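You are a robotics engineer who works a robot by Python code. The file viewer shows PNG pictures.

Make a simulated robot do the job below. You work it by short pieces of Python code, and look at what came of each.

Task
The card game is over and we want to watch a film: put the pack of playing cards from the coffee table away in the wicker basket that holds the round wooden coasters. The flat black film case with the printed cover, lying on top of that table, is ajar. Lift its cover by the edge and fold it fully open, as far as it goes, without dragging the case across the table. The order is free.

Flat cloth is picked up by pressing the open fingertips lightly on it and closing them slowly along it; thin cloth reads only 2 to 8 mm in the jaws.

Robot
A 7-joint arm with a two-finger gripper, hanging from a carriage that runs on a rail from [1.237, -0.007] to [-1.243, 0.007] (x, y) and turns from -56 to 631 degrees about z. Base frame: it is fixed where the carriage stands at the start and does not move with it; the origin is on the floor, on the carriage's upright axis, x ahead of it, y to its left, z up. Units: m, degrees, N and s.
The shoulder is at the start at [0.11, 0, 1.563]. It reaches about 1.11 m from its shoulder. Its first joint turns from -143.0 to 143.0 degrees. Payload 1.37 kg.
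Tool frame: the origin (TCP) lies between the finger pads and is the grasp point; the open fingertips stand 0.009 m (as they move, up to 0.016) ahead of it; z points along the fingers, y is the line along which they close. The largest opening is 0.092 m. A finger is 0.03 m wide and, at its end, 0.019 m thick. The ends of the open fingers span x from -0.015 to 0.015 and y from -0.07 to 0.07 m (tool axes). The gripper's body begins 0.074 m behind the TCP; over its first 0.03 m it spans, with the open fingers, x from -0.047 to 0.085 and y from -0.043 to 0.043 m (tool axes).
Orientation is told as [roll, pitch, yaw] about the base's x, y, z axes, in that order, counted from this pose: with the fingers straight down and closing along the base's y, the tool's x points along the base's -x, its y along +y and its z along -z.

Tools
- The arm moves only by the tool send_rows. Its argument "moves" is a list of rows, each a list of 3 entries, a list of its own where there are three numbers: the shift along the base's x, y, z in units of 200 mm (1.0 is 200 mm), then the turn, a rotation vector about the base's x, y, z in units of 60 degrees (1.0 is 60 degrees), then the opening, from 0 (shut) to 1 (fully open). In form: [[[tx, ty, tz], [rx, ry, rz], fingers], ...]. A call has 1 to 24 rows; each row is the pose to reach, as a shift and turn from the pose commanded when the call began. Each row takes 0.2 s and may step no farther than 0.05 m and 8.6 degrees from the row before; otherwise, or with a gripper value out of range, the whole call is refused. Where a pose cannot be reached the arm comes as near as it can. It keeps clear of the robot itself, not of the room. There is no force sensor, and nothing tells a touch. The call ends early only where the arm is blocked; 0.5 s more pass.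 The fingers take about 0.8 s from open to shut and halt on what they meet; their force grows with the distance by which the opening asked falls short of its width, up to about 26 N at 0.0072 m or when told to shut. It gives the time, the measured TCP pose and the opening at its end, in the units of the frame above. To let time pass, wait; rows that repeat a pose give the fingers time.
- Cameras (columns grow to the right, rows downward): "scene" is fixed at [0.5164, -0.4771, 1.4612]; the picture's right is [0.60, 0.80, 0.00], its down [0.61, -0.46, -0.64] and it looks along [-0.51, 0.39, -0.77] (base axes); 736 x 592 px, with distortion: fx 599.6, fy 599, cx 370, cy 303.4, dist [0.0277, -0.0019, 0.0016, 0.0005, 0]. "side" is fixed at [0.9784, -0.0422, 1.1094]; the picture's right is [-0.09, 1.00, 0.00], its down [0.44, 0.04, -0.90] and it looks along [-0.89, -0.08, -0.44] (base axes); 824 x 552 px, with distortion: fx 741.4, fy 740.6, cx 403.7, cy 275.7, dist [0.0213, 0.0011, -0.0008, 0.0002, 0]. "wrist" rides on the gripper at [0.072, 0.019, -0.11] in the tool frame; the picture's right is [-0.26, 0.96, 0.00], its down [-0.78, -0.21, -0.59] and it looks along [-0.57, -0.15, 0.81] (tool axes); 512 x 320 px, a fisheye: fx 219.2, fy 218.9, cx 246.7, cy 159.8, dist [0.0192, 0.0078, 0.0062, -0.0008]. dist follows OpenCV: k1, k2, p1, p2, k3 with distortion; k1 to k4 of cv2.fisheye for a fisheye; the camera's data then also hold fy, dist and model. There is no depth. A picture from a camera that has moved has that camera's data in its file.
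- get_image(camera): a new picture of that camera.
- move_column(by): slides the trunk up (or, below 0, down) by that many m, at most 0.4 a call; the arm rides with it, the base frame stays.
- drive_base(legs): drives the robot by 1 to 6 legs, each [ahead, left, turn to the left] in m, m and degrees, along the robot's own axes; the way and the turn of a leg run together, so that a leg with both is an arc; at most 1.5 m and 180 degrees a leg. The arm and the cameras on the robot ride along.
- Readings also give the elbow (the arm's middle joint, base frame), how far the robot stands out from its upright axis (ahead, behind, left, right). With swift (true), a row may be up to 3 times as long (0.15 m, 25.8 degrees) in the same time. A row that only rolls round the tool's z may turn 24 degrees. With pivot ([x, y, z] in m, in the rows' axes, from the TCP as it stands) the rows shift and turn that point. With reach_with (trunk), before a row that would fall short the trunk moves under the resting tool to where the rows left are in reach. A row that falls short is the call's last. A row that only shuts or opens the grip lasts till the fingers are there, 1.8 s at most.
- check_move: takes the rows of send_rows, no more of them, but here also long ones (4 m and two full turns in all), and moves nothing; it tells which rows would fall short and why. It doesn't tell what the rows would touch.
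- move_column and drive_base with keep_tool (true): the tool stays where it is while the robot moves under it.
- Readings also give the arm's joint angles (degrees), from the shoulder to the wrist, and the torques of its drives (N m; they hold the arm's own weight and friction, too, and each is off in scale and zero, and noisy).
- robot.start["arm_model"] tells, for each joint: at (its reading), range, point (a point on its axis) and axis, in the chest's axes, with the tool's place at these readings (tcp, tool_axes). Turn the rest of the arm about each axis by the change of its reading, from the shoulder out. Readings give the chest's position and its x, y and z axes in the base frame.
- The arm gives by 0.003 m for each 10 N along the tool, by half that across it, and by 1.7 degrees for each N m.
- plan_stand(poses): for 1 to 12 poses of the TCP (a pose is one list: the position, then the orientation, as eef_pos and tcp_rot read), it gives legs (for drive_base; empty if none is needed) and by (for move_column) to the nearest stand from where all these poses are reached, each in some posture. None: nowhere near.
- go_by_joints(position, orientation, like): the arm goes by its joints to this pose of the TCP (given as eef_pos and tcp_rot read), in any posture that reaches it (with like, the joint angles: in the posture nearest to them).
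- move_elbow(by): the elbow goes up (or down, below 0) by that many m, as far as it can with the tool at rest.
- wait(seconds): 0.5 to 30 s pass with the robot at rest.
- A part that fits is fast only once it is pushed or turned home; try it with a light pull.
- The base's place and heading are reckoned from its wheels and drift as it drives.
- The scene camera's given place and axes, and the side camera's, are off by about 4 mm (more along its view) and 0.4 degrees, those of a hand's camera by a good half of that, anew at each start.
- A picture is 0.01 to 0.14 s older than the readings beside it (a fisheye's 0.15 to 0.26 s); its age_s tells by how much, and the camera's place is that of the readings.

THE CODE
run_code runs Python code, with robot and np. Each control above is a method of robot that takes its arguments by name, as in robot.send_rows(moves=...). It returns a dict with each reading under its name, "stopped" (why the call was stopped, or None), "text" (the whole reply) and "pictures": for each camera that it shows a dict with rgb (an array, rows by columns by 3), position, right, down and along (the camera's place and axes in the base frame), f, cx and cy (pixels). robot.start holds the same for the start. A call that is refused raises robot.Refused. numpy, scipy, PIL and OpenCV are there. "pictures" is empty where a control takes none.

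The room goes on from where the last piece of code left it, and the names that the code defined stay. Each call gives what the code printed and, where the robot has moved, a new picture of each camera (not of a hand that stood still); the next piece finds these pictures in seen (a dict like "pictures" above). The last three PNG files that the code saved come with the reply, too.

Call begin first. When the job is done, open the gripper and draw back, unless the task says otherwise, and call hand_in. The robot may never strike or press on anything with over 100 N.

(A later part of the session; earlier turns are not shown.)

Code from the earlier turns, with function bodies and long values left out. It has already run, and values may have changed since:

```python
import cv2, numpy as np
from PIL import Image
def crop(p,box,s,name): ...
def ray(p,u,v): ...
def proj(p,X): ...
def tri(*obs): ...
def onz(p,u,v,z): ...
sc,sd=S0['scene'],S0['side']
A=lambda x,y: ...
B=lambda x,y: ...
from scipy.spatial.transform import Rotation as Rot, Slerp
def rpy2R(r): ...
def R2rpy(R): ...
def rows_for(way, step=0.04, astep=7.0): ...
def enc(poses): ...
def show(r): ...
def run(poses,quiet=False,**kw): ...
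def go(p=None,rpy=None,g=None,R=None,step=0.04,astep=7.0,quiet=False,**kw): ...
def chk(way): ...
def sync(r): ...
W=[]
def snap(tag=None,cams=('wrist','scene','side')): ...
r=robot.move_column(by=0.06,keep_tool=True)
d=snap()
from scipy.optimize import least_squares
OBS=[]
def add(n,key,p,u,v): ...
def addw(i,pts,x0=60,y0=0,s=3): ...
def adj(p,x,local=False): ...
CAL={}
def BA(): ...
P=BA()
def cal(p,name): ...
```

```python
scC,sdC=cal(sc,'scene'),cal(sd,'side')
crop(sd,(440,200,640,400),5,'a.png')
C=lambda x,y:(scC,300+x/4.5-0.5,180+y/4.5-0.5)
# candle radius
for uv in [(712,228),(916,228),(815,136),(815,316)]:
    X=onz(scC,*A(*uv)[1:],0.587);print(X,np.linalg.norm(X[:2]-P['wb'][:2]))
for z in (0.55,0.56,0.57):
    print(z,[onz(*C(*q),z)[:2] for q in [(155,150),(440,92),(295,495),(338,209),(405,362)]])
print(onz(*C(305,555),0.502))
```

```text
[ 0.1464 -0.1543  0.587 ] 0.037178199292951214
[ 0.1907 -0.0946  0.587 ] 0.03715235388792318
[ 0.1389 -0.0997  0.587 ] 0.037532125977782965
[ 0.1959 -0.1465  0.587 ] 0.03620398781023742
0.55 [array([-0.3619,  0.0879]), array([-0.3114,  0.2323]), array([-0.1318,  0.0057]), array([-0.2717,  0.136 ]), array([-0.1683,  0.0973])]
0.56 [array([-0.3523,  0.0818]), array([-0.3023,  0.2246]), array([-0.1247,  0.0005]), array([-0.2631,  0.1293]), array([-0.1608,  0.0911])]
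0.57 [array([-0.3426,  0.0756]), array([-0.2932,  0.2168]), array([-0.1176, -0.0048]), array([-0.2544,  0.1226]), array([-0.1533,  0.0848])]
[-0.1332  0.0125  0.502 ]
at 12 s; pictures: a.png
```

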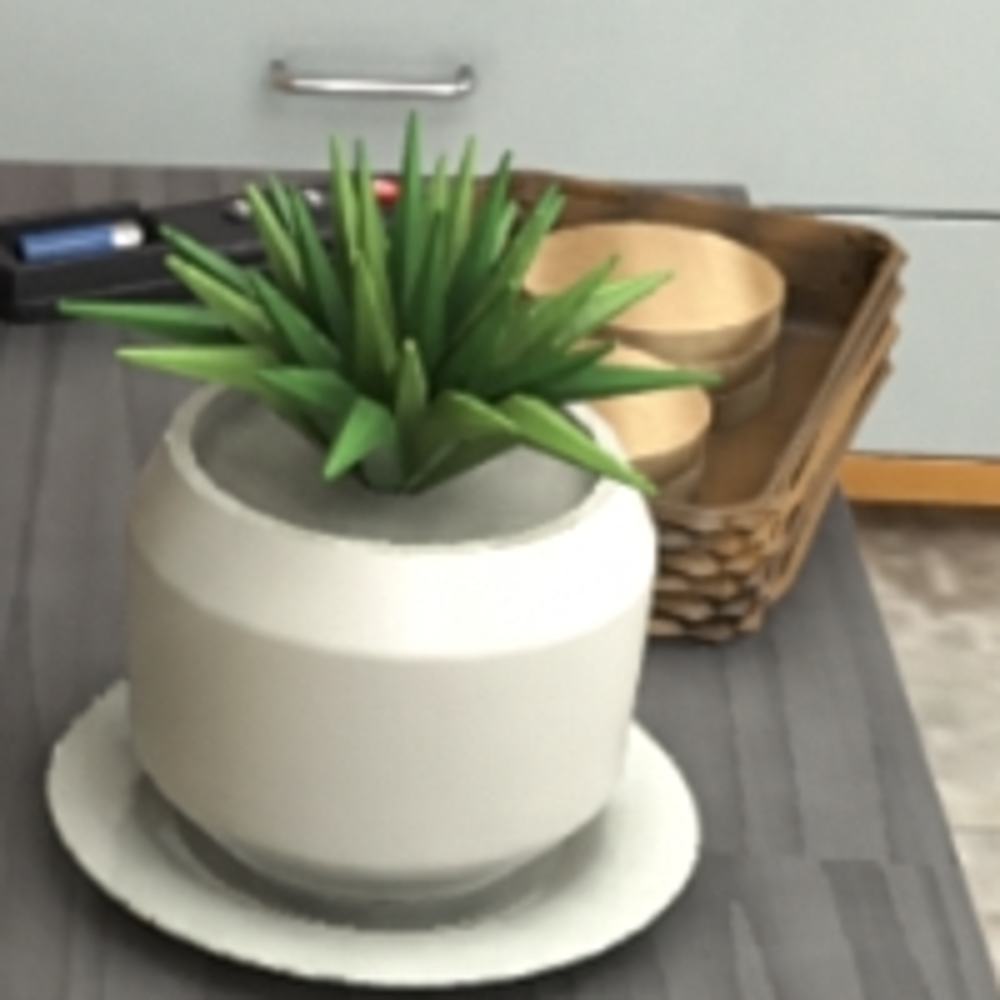

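```python
D=lambda x,y:(sdC,440+x/5-0.5,200+y/5-0.5)
print('plant base',tri(C(585,620),D(390,490)))
o,d=ray(*D(413,112));print('tip',o+d*(0.05-o[0])/d[0])
print('saucer',[onz(*D(*q),0.515) for q in [(46,790),(700,830),(380,985)]])
print('pink',tri((scC,200,208),(sdC,391,167)))
print('glass',tri((scC,284,318),(sdC,394,266)))
print('orange',tri((cal(W[3]['scene'],'scene'),470,462),(sdC,432,420)))
print('coaster far',tri(C(338,209),D(655,278)))
r=go([0.2,-0.24,0.82],[0,0,0])
print(robot.plan_stand(poses=[[-0.22,0.11,0.56,0,0,-20],[-0.22,0.11,0.8,0,0,-20],[-0.3,0.11,0.7,0,0,-20]]))
```

```text
plant base (array([0.0389, 0.025 , 0.6177]), [0.0011797997677555985, 0.0011797997677555783])
tip [0.05   0.0239 0.738 ]
saucer [array([ 0.0419, -0.0687,  0.515 ]), array([0.0461, 0.1214, 0.515 ]), array([0.1321, 0.0259, 0.515 ])]
pink (array([-0.4148, -0.1978,  0.6644]), [0.007944213820178323, 0.007944213820178275])
glass (array([-0.1526, -0.1711,  0.5687]), [0.0005236932213315347, 0.0005236932213315189])
orange (array([ 0.2735, -0.0843,  0.5711]), [0.005103936624627374, 0.005103936624627467])
coaster far (array([-0.2754,  0.1389,  0.5458]), [0.00010660938051951468, 0.00010660938051959062])
!! 0.03916388642614511 9.70540261533482 time_s: 14.1
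eef_pos: [0.2022, -0.2396, 0.7809]
tcp_rot: [0.3, 0.1, -9.7]
grip_width: 0.0916
joint angles: [62.6, -4.0, -35.7, 36.6, -69.9, -32.8, -106.2]
joint torques: [0.63, 7.98, -0.68, 0.56, -0.08, -0.07, 0.08]
elbow: [0.3009, -0.0389, 1.0609]
out of reach, approached as far as the arm can: row 6 (row 6: joint 3, 4 at its end (1 is at the shoulder); short by 0.013 m and 3.0 degrees)
joints allow a turn about the tool's z of: [280.0, -60.0]
trunk travel left (down, up): [-0.385, 0.196]
robot x, y, heading: [-0.001, 0.0006, 0.0]
stands out: [0.377, 0.14, 0.156, 0.311]
chest position: [0.0007, -0.0006, 1.3886]
chest axes: [[1.0, 0.0, -0.0001], [0.0, 1.0, 0.0], [0.0001, 0.0, 1.0]]
{'stopped': None, 'text': 'legs: [[0.0685, -0.0004, 0.0], [0.0, 0.0, 30.0]]\nby: -0.1', 'legs': [[0.0685, -0.0004, 0.0], [0.0, 0.0, 30.0]], 'by': -0.1, 'pictures': {}}
at 14 s; pictures: scene, wrist, side
```

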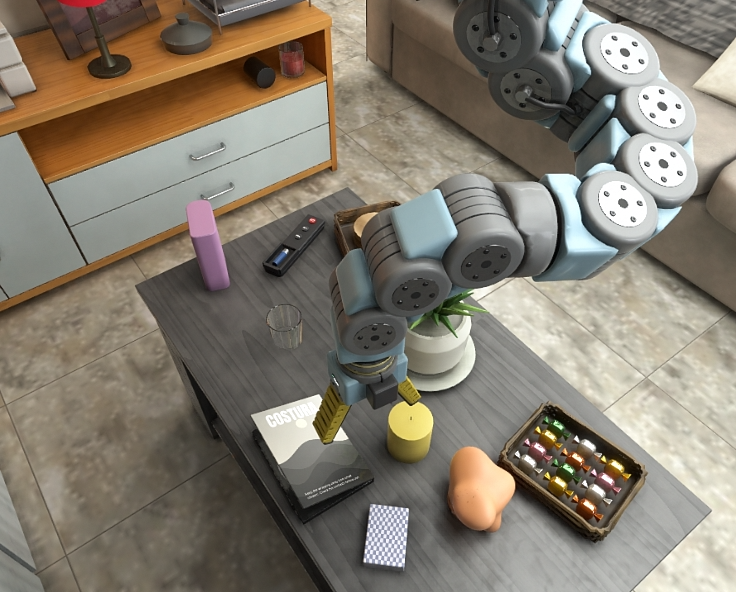

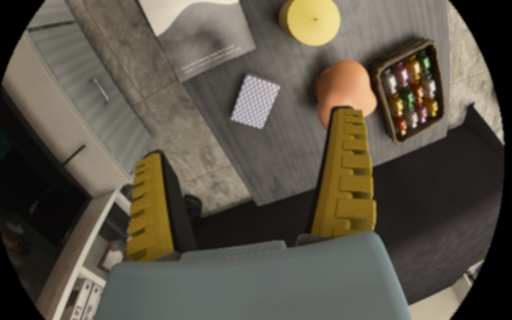

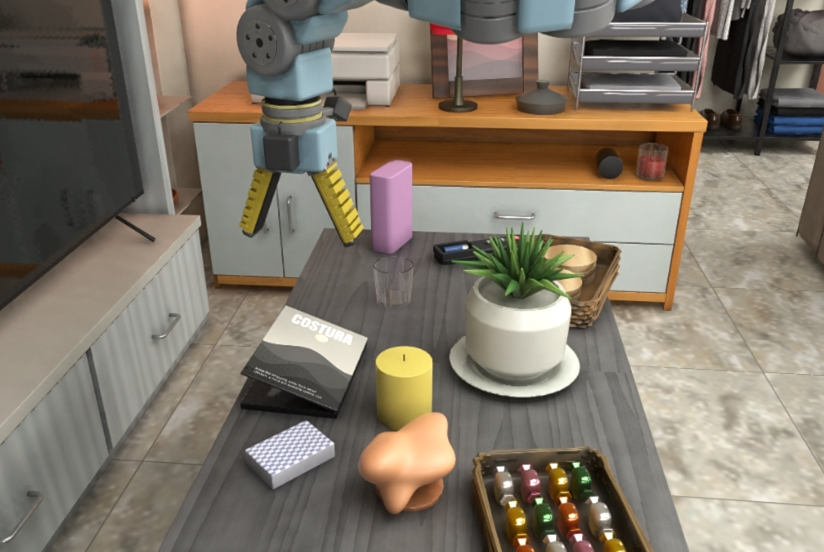

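```python
sync(r)
r=robot.move_column(by=0.06);sync(r)
r=robot.drive_base(legs=[[-0.6,0,0]]);print(r['text']);sync(r)
chk([([-0.25,-0.05,0.82],rpy2R([0,0,-10]),1),([-0.25,0.11,0.8],rpy2R([0,0,-20]),1),([-0.24,0.115,0.68],rpy2R([0,0,-20]),1),([-0.2,0.1,0.56],rpy2R([0,0,-20]),1)])
```

```text
time_s: 18.8
eef_pos: [-0.3839, -0.2345, 0.8414]
tcp_rot: [0.2, 0.2, -9.2]
grip_width: 0.0916
joint angles: [62.4, -3.9, -36.0, 36.7, -70.5, -32.8, -106.4]
joint torques: [0.54, 8.25, -0.33, 1.55, -0.06, -0.09, 0.15]
elbow: [-0.2876, -0.0329, 1.1191]
trunk travel left (down, up): [-0.444, 0.137]
robot x, y, heading: [-0.5909, 0.0043, 0.7]
stands out: [0.378, 0.14, 0.155, 0.311]
chest position: [-0.5888, 0.0035, 1.4472]
chest axes: [[1.0, 0.0073, 0.0], [-0.0073, 1.0, 0.0], [0.0, 0.0, 1.0]]
would fall short: row 1, 2, 3 (row 1: joint 3, 4 at its end (1 is at the shoulder); short by 0.225 m and 1.0 degrees; another posture of the arm reaches the last pose; with reach_with the robot looks for a place from which the rows are in reach)
at 19 s; pictures: scene, wrist, side
```

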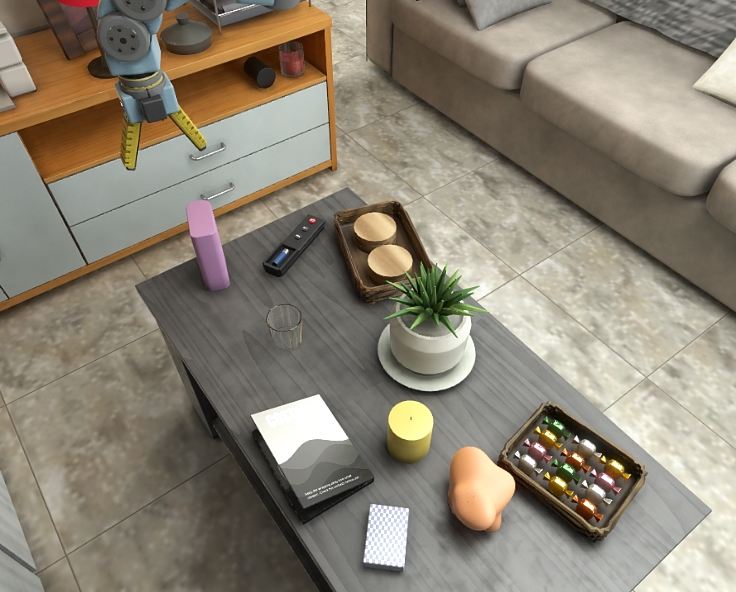

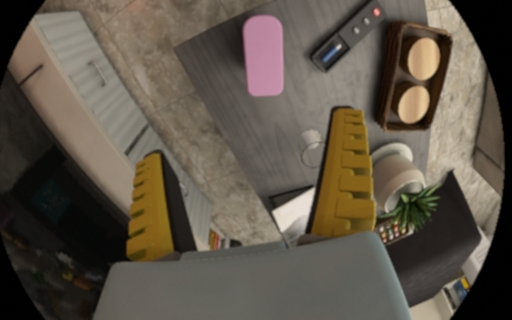

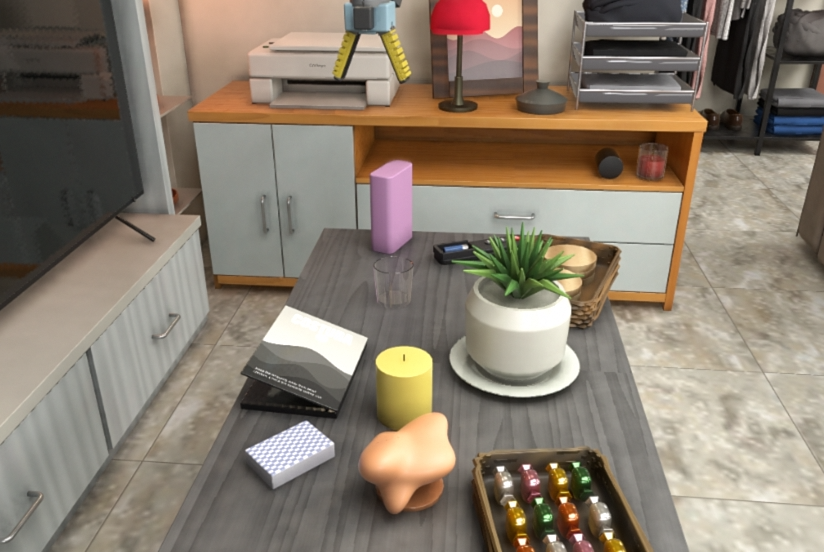

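```python
r=robot.move_column(by=0.12,keep_tool=True);show(r);sync(r)
chk([([-0.25,-0.05,0.78],rpy2R([0,0,-10]),1),([-0.25,0.11,0.76],rpy2R([0,0,-20]),1),([-0.24,0.115,0.68],rpy2R([0,0,-20]),1)])
```

```text
{'time_s': 21.1, 'eef_pos': [-0.3843, -0.235, 0.8409], 'tcp_rot': [0.2, 0.3, -9.2], 'grip_width': 0.0916, 'joint angles': [92.9, -7.6, -30.2, 28.6, -54.7, -26.9, -104.6], 'joint torques': [0.74, 6.04, -2.63, 1.53, -0.09, -0.05, 0.05], 'elbow': [-0.3006, -0.0411, 1.1747], 'stopped': None}
every row is in reach
at 21 s; pictures: scene, wrist, side
```

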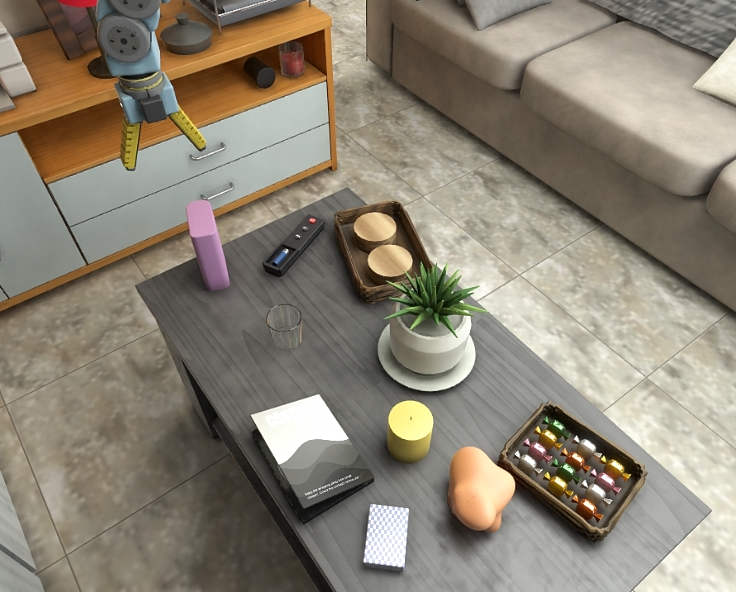

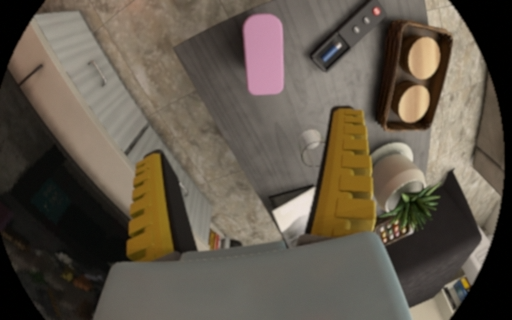

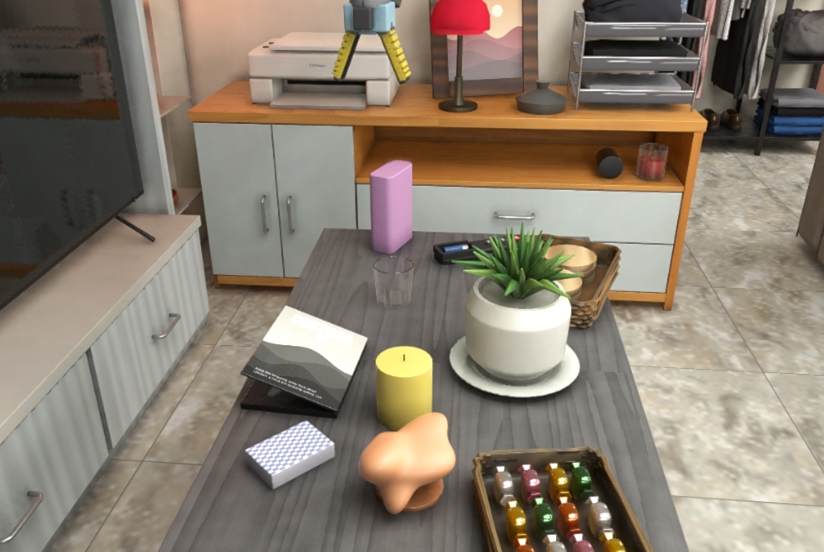

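```python
go([-0.28,-0.05,0.80],[0,0,-10],quiet=True)
go([-0.28,0.11,0.74],[0,0,-20]);d=snap();crop(d['wrist'],(100,0,420,260),3.5,'a.png')
go([-0.19,0.085,0.68],[0,0,-20]);d=snap();crop(d['wrist'],(100,0,420,260),3.5,'b.png')
```

```text
{'time_s': 24.2, 'eef_pos': [-0.2821, 0.1119, 0.7393], 'tcp_rot': [-0.3, -0.1, -20.0], 'grip_width': 0.0916, 'joint angles': [63.4, -15.2, -27.8, 21.1, -60.9, -13.7, -36.0], 'joint torques': [0.97, -3.15, -3.39, 2.29, 0.1, -0.14, 0.01], 'elbow': [-0.3564, 0.2236, 1.1767], 'stopped': None}
{'time_s': 25.8, 'eef_pos': [-0.1912, 0.0871, 0.6784], 'tcp_rot': [-0.3, 0.0, -19.9], 'grip_width': 0.0916, 'joint angles': [77.5, -8.7, -21.9, 11.4, -76.4, -13.2, -7.8], 'joint torques': [1.25, -4.28, -5.54, -0.56, -0.01, -0.25, 0.15], 'elbow': [-0.304, 0.1476, 1.1179], 'stopped': None}
at 26 s; pictures: scene, wrist, side, a.png, b.png
```

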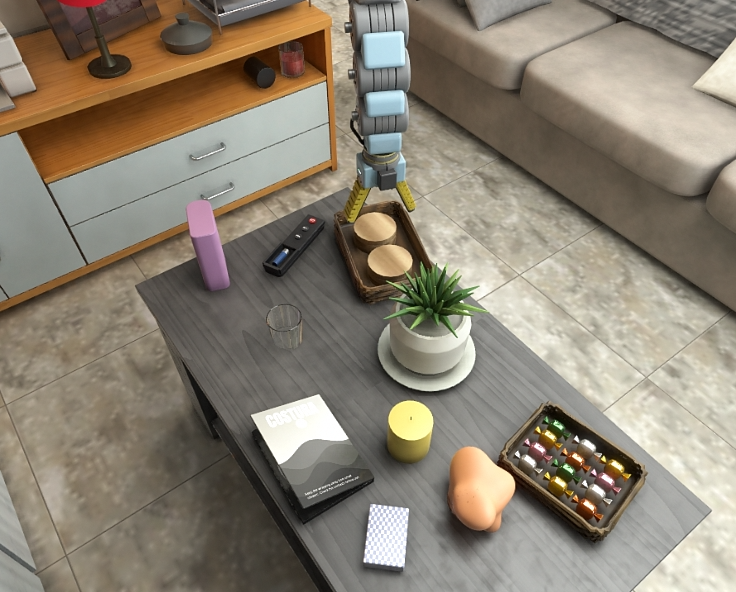

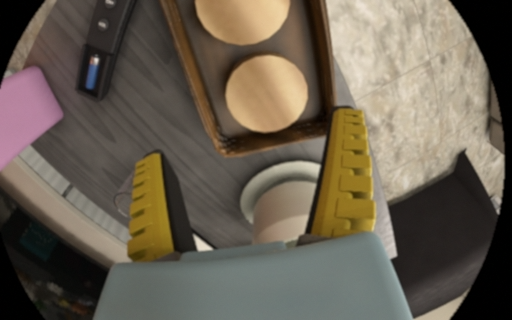

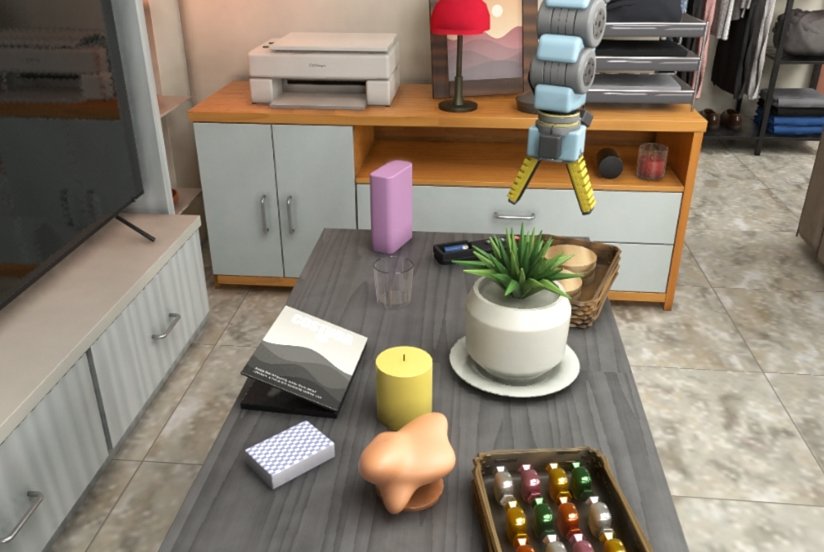

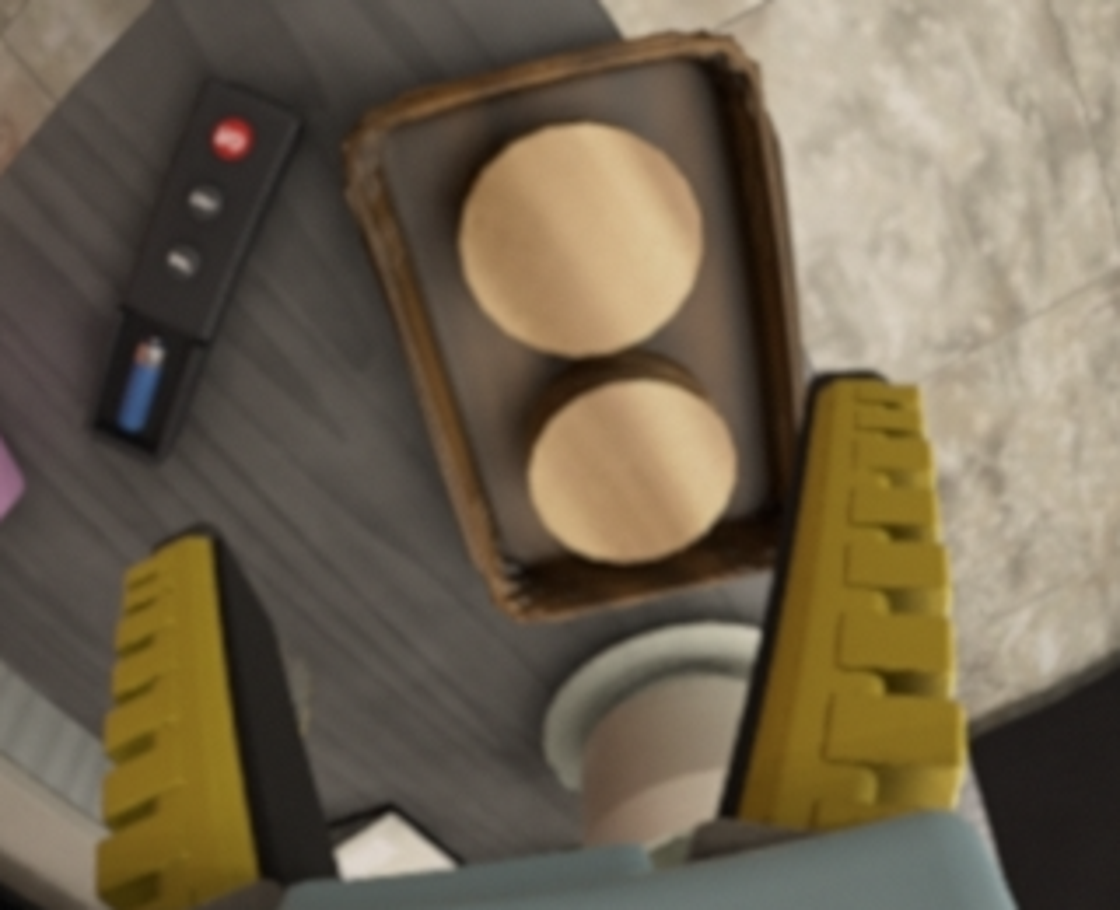

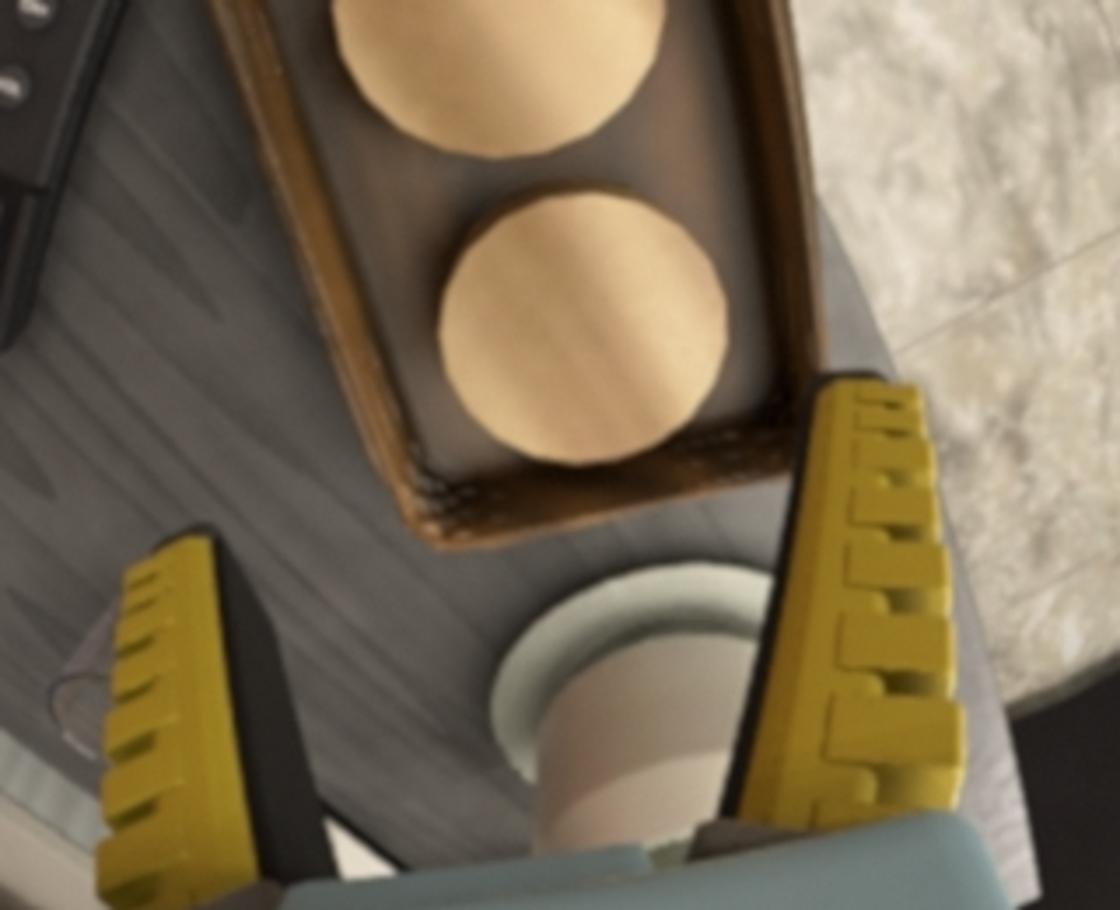

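```python
def ortho(p,c,z,half=(0.16,0.11),ang=0,res=0.0003,grid=0.02):
    a=np.radians(ang);e1=np.array([np.cos(a),np.sin(a),0]);e2=np.array([-np.sin(a),np.cos(a),0])
    us=np.arange(-half[0],half[0],res);vs=np.arange(half[1],-half[1],-res)
    U,V=np.meshgrid(us,vs);X=np.array([c[0],c[1],z])+U[...,None]*e1+V[...,None]*e2
    uv=proj(p,X.reshape(-1,3)).reshape(U.shape+(2,)).astype(np.float32)
    im=cv2.remap(p['rgb'],uv[...,0],uv[...,1],cv2.INTER_CUBIC).copy()
    if grid:
        for gu in np.arange(-np.floor(half[0]/grid),np.floor(half[0]/grid)+1)*grid:
            for gv in np.arange(-np.floor(half[1]/grid),np.floor(half[1]/grid)+1)*grid:
                cv2.circle(im,(int(round((gu+half[0])/res)),int(round((half[1]-gv)/res))),4 if abs(gu)+abs(gv)<1e-6 else 2,(0,255,255),-1)
    return im
def sv(im,n): Image.fromarray(im).save(n)
w4,w5=cal(W[4]['wrist'],'wrist'),cal(W[5]['wrist'],'wrist')
E=lambda w,x,y:(w,100+x/3.5-0.5,y/3.5-0.5)
print('near coaster',tri(E(w4,632,470),E(w5,584,326)),tri(E(w4,632,470),E(w5,584,326),C(405,362)))
print('far coaster',tri(E(w4,581,238),C(338,209),D(655,278)))
print('rim corner',tri(E(w4,515,610),E(w5,428,538),C(290,492)))
sv(ortho(w4,(-0.223,0.117),0.507,ang=-20),'a.png');sv(ortho(w4,(-0.223,0.117),0.546,ang=-20),'b.png');sv(ortho(w5,(-0.223,0.117),0.507,ang=-20),'c.png')
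```

```text
near coaster (array([-0.173 ,  0.1017,  0.5482]), [0.0007319386239585904, 0.000731938623958569]) (array([-0.1718,  0.101 ,  0.5451]), [0.0006151703246327766, 0.001032734254902905, 0.0005760725810398087])
far coaster (array([-0.2745,  0.1386,  0.5465]), [0.00017821381869981284, 0.00035304173157890776, 0.00031196094545943363])
rim corner (array([-0.1358,  0.0083,  0.5467]), [0.0017369756480769417, 0.0003614359242458186, 0.0019339548149007902])
at 26 s; pictures: a.png, b.png, c.png
```

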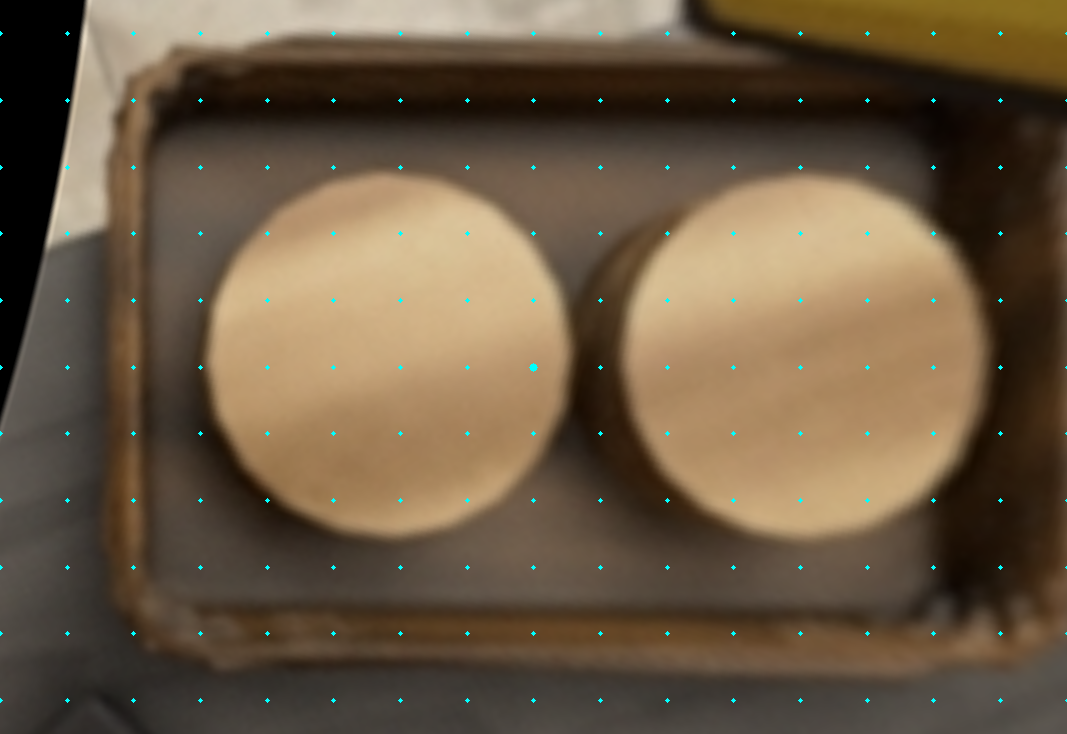

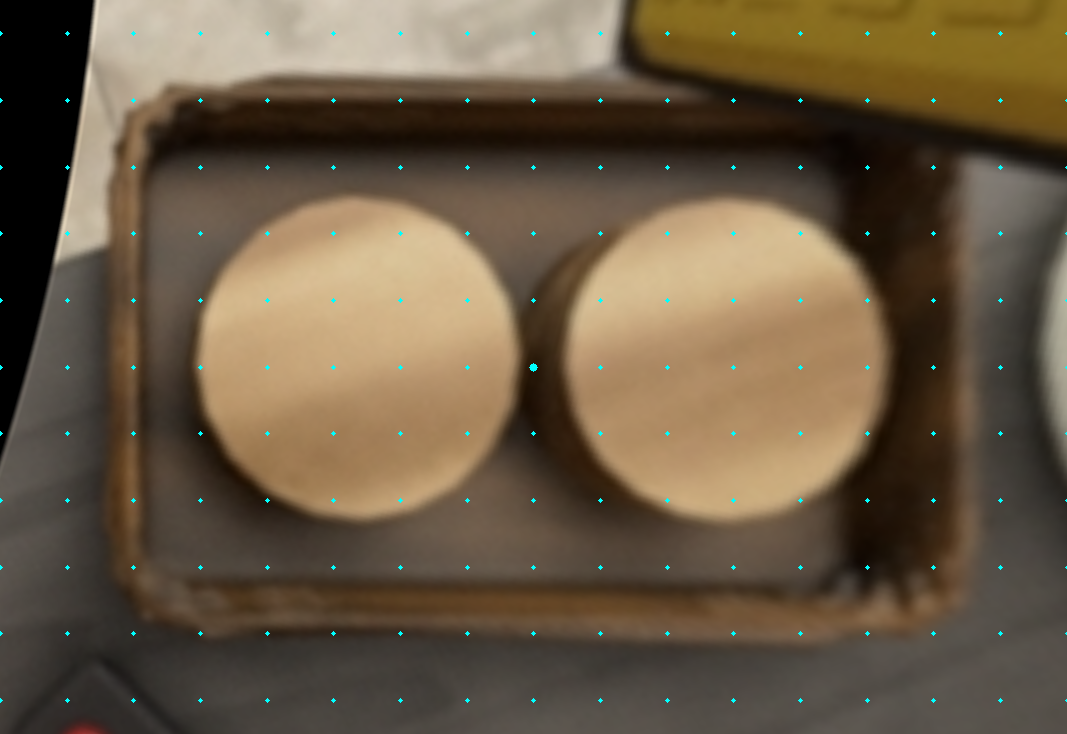

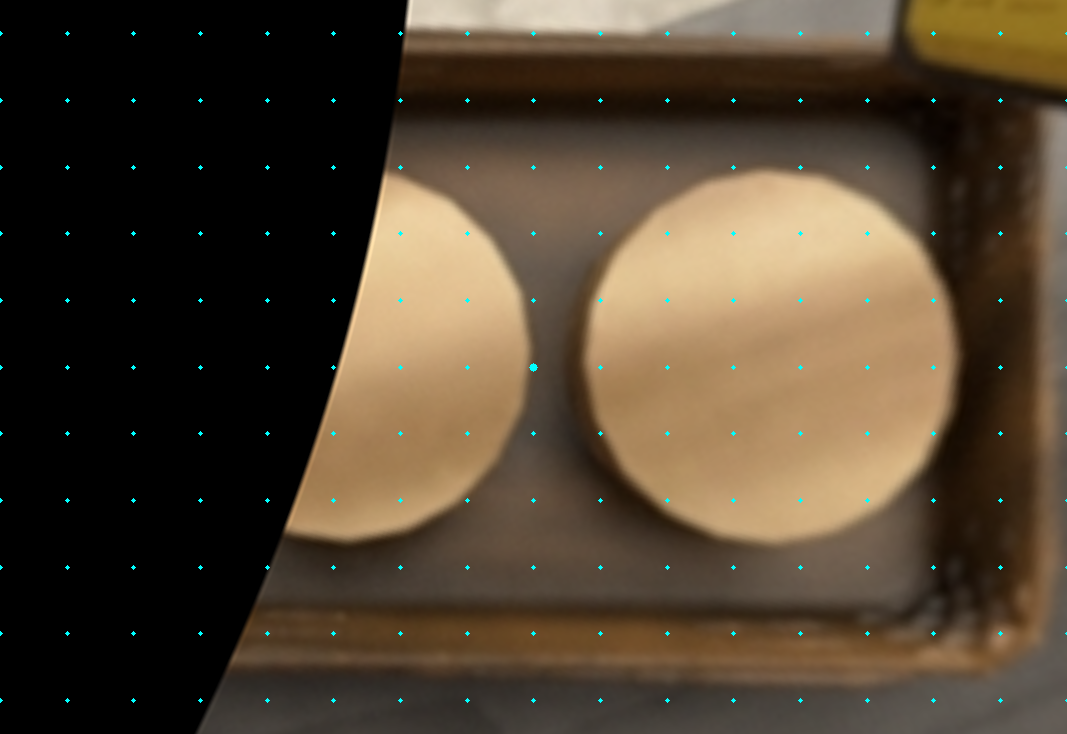

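```python
ims=[]
for z in (0.548,0.558):
    ims.append(np.vstack([ortho(w4,(-0.223,0.117),z,ang=-20,res=0.0005),ortho(scC,(-0.223,0.117),z,ang=-20,res=0.0005)]))
sv(np.hstack(ims),'a.png')
w0=cal(W[0]['wrist'],'wrist');w1=cal(W[1]['wrist'],'wrist');w2=cal(W[2]['wrist'],'wrist')
# TV stand
for z in (0.4,0.45,0.5,0.55,0.6):
    print(z,onz(sdC,200,215,z),onz(sdC,0,432,z))
print('floor pts',onz(sdC,210,320,0.0),onz(sdC,88,510,0),onz(scC,45,590,0),onz(scC,0,470,0))
print('handle',tri((w0,205/2.5,142/2.5),(w1,60+78/3,275/3),(w2,60+68/3,180/3)))
print('side handle',ray(sdC,178,317))
sv(np.vstack([ortho(sdC,(0.1,-0.45),0.502,half=(0.7,0.45),res=0.002,grid=0.1),ortho(w0,(0.1,-0.45),0.502,half=(0.7,0.45),res=0.002,grid=0.1)]),'b.png')
```

```text
0.4 [-0.7695 -0.7468  0.4   ] [ 0.1304 -0.7416  0.4   ]
0.45 [-0.6463 -0.6973  0.45  ] [ 0.1901 -0.6924  0.45  ]
0.5 [-0.5231 -0.6477  0.5   ] [ 0.2498 -0.6432  0.5   ]
0.55 [-0.3999 -0.5981  0.55  ] [ 0.3096 -0.594   0.55  ]
0.6 [-0.2767 -0.5486  0.6   ] [ 0.3693 -0.5448  0.6   ]
floor pts [-0.9148 -0.818   0.    ] [-0.1203 -0.8065  0.    ] [-0.2271 -0.8175  0.    ] [-0.5834 -0.8181 -0.    ]
handle (array([ 0.026 , -0.8217,  0.1501]), [0.003735443072006725, 0.0030033768475285372, 0.0011526964562813284])
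side handle (array([ 0.9773, -0.044 ,  1.1089]), array([-0.8025, -0.3702, -0.468 ]))
at 26 s; pictures: a.png, b.png
```

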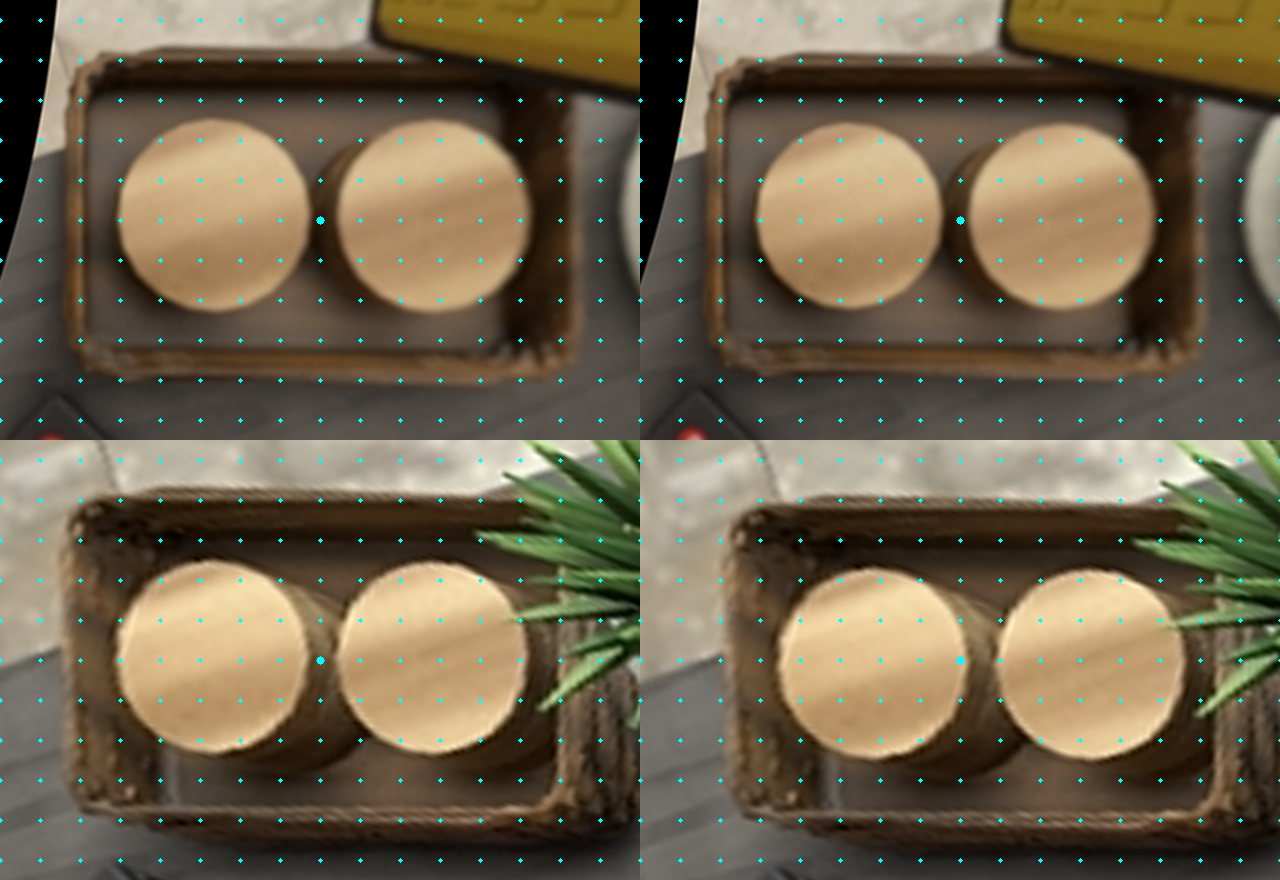

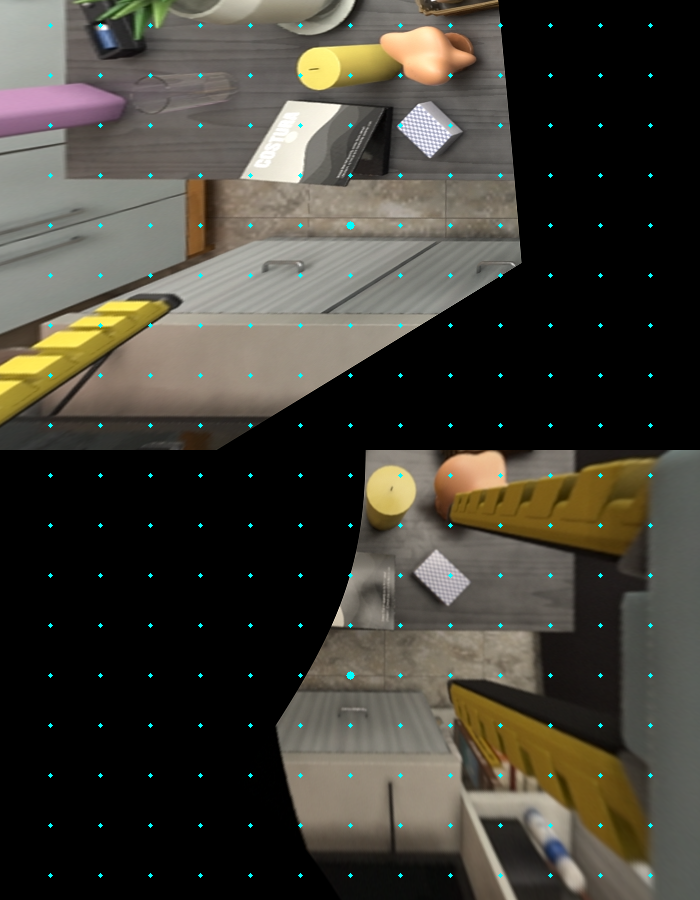

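```python
go([-0.25,0.05,0.80],[0,0,-20],quiet=True)
r=go([-0.30,-0.25,0.80],[0,0,-30])
r=robot.drive_base(legs=[[0.55,0,0]]);print(r['text']);sync(r)
print(robot.plan_stand(poses=[[0.273,-0.254,0.515,0,0,-44],[0.33,-0.347,0.515,0,0,0],[0.33,-0.377,0.512,90,0,0],[0.33,-0.45,0.512,90,0,0],[0.33,-0.4,0.65,45,0,0]])['text'])
print(robot.plan_stand(poses=[[0.08,-0.32,0.555,71,0,-5],[0.08,-0.40,0.58,71,0,-5],[0.09,-0.2,0.64,0,0,-5],[0.09,-0.14,0.62,-30,0,-5]])['text'])
```

```text
{'time_s': 30.1, 'eef_pos': [-0.3023, -0.2476, 0.7978], 'tcp_rot': [0.3, 0.0, -29.9], 'grip_width': 0.0916, 'joint angles': [69.5, -3.5, -12.4, 25.6, -24.2, -30.3, -44.4], 'joint torques': [0.95, 10.64, -1.82, 4.02, -0.04, -0.07, 0.13], 'elbow': [-0.3647, -0.0357, 1.104], 'stopped': None}
time_s: 33.2
eef_pos: [0.235, -0.2536, 0.7999]
tcp_rot: [0.2, 0.1, -30.4]
grip_width: 0.0916
joint angles: [69.4, -3.6, -12.5, 25.6, -24.3, -30.2, -44.3]
joint torques: [1.42, 8.38, -1.58, 3.52, 0.11, -0.14, 0.03]
elbow: [0.1766, -0.0385, 1.1047]
trunk travel left (down, up): [-0.564, 0.017]
robot x, y, heading: [-0.0502, -0.0012, -0.2]
stands out: [0.34, 0.14, 0.137, 0.321]
chest position: [-0.0497, -0.0001, 1.5669]
chest axes: [[1.0, -0.0019, -0.0001], [0.0019, 1.0, 0.0], [0.0001, 0.0, 1.0]]
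legs: None
by: None
legs: None
by: None
at 33 s; pictures: scene, wrist, side
```

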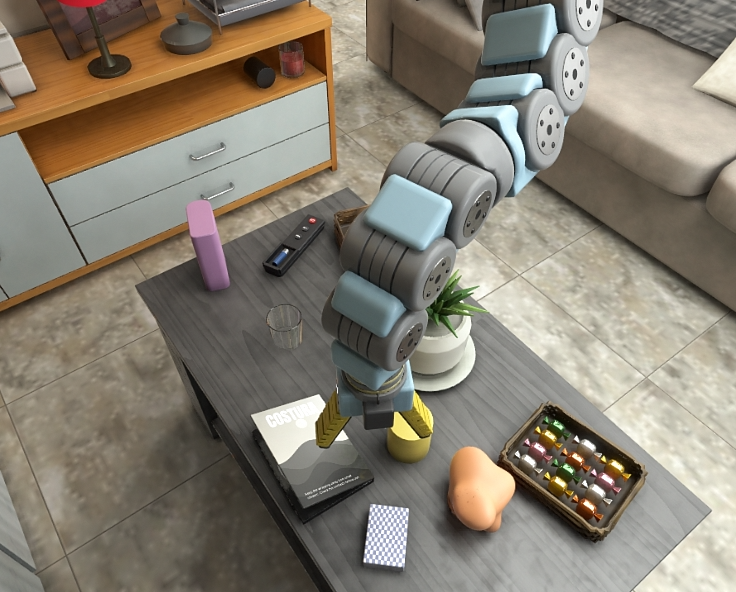

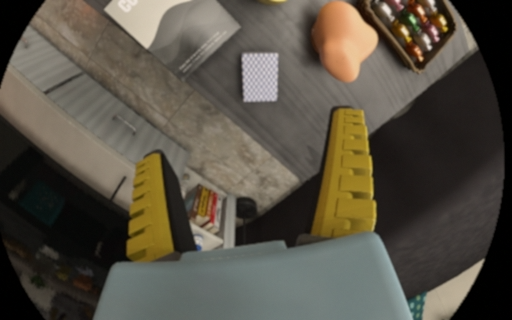

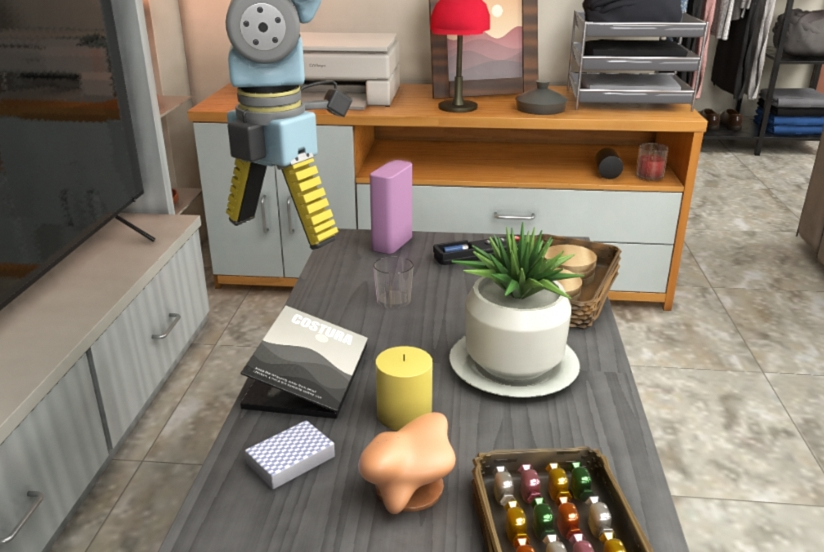

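```python
import time
for ps in [[0.33,-0.377,0.512,90,0,0],[0.33,-0.45,0.512,90,0,0],[0.33,-0.377,0.512,80,0,0],[0.33,-0.377,0.512,70,0,0],[0.33,-0.377,0.512,90,0,45],[0.33,-0.377,0.512,90,0,-45],
  [0.08,-0.32,0.555,71,0,-5],[0.08,-0.40,0.58,71,0,-5],[0.08,-0.32,0.555,60,0,-5],[0.08,-0.32,0.555,45,0,-5],[0.09,-0.14,0.62,-30,0,-5],[0.57,-0.2,0.512,90,0,90]]:
    t=time.time();r=robot.plan_stand(poses=[ps]);print(ps,r['legs'],r['by'],round(time.time()-t,1))
```

```text
[0.33, -0.377, 0.512, 90, 0, 0] None None 0.2
[0.33, -0.45, 0.512, 90, 0, 0] None None 0.1
[0.33, -0.377, 0.512, 80, 0, 0] None None 0.2
[0.33, -0.377, 0.512, 70, 0, 0] [[0.2288, -0.0006, 0.0], [0.0, 0.0, -30.0]] -0.5 0.1
[0.33, -0.377, 0.512, 90, 0, 45] [[0.45, -0.0015, 0.0], [0.0, 0.0, -60.0]] -0.5 0.1
[0.33, -0.377, 0.512, 90, 0, -45] [[0.0788, 0.0, 0.0], [0.0, 0.0, -60.0]] -0.5 0.1
[0.08, -0.32, 0.555, 71, 0, -5] [[0.0, 0.0, -15.0]] -0.5 0.1
[0.08, -0.4, 0.58, 71, 0, -5] [[0.0, 0.0, -30.0]] -0.5 0.1
[0.08, -0.32, 0.555, 60, 0, -5] [] -0.5 0.1
[0.08, -0.32, 0.555, 45, 0, -5] [] -0.4 0.1
[0.09, -0.14, 0.62, -30, 0, -5] [] -0.2 0.1
[0.57, -0.2, 0.512, 90, 0, 90] [[0.4538, -0.0015, 0.0]] -0.5 0.1
at 33 s; pictures: scene, wrist, side
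```

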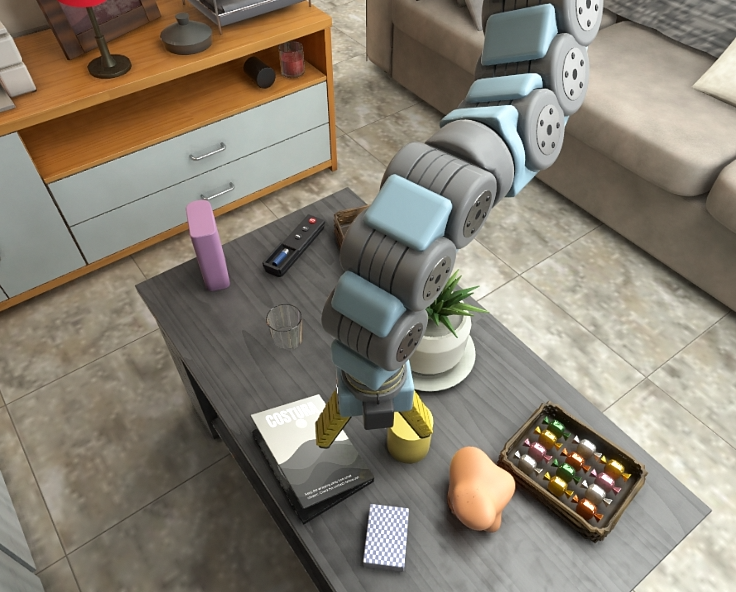

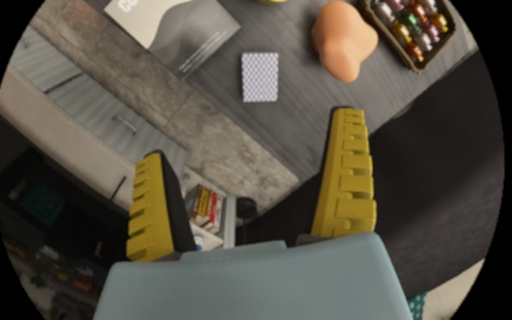

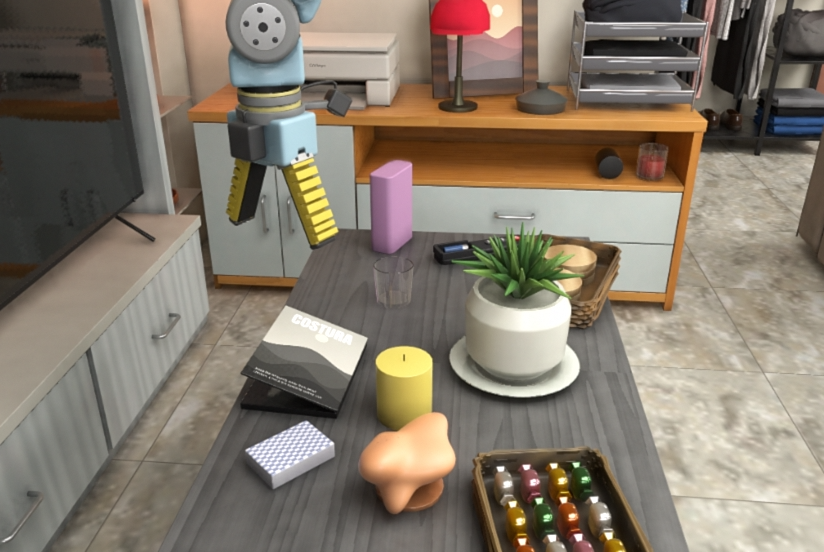

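```python
r=robot.move_column(by=-0.12);sync(r)
r=robot.move_column(by=-0.12,keep_tool=True);sync(r);show(r)
r=go([0.29,-0.27,0.62],[0,0,-44])
d=snap();wa=cal(d['wrist'],'wrist')
def overlay(p,pts,box,s,name,lines=()):
    im=Image.fromarray(p['rgb']).crop(box);im=np.array(im.resize((int(im.width*s),int(im.height*s)),Image.BICUBIC))
    f=lambda q:(int(round((q[0]+0.5-box[0])*s)),int(round((q[1]+0.5-box[1])*s)))
    if len(pts):
        for q in proj(p,pts): cv2.circle(im,f(q),3,(255,0,0),-1)
    for a,b in lines:
        q=proj(p,np.linspace(a,b,12))
        for i in range(11): cv2.line(im,f(q[i]),f(q[i+1]),(0,255,0),1)
    if name: sv(im,name)
    return im
overlay(wa,[P[k] for k in('k1','k2','k3','k4','cnh','cnf','wt')],(60,0,460,260),3,'a.png')
a=np.array([np.cos(np.radians(-44)),np.sin(np.radians(-44)),0])
pc=np.mean([P[k] for k in('k1','k2','k3','k4')],0);print(pc)
Rg=rpy2R([0,45,-44]);pg=np.array([pc[0],pc[1],0.525])+a*0.004
chk([(pg-Rg[:,2]*0.07,Rg,1),(pg,Rg,1),(pg+[0.05,0,0.08],Rg,1),([0.38,-0.27,0.62],rpy2R([0,-45,0]),1),([0.38,-0.27,0.545],rpy2R([0,-45,0]),1)])
```

```text
{'time_s': 37.6, 'eef_pos': [0.2338, -0.2543, 0.6794], 'tcp_rot': [0.2, 0.0, -30.4], 'grip_width': 0.0916, 'joint angles': [56.0, -3.9, -13.5, 33.2, -29.4, -38.8, -45.7], 'joint torques': [1.51, 9.15, -0.28, 3.74, -0.01, -0.08, 0.11], 'elbow': [0.1795, -0.0348, 0.9055], 'stopped': None}
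{'time_s': 38.8, 'eef_pos': [0.2893, -0.2681, 0.618], 'tcp_rot': [0.0, -0.1, -43.9], 'grip_width': 0.0916, 'joint angles': [66.5, -2.0, -20.8, 26.4, -41.6, -31.9, -33.0], 'joint torques': [1.26, 10.06, -2.64, 3.0, 0.04, -0.27, 0.05], 'elbow': [0.2388, -0.0473, 0.9074], 'stopped': None}
[ 0.2727 -0.2536  0.5231]
would fall short: row 1, 2, 3 (row 1: the arm can't take that pose from this posture; short by 0.01 m and 8.0 degrees; another posture of the arm reaches the last pose; with reach_with the robot looks for a place from which the rows are in reach)
at 39 s; pictures: scene, wrist, side, a.png
```

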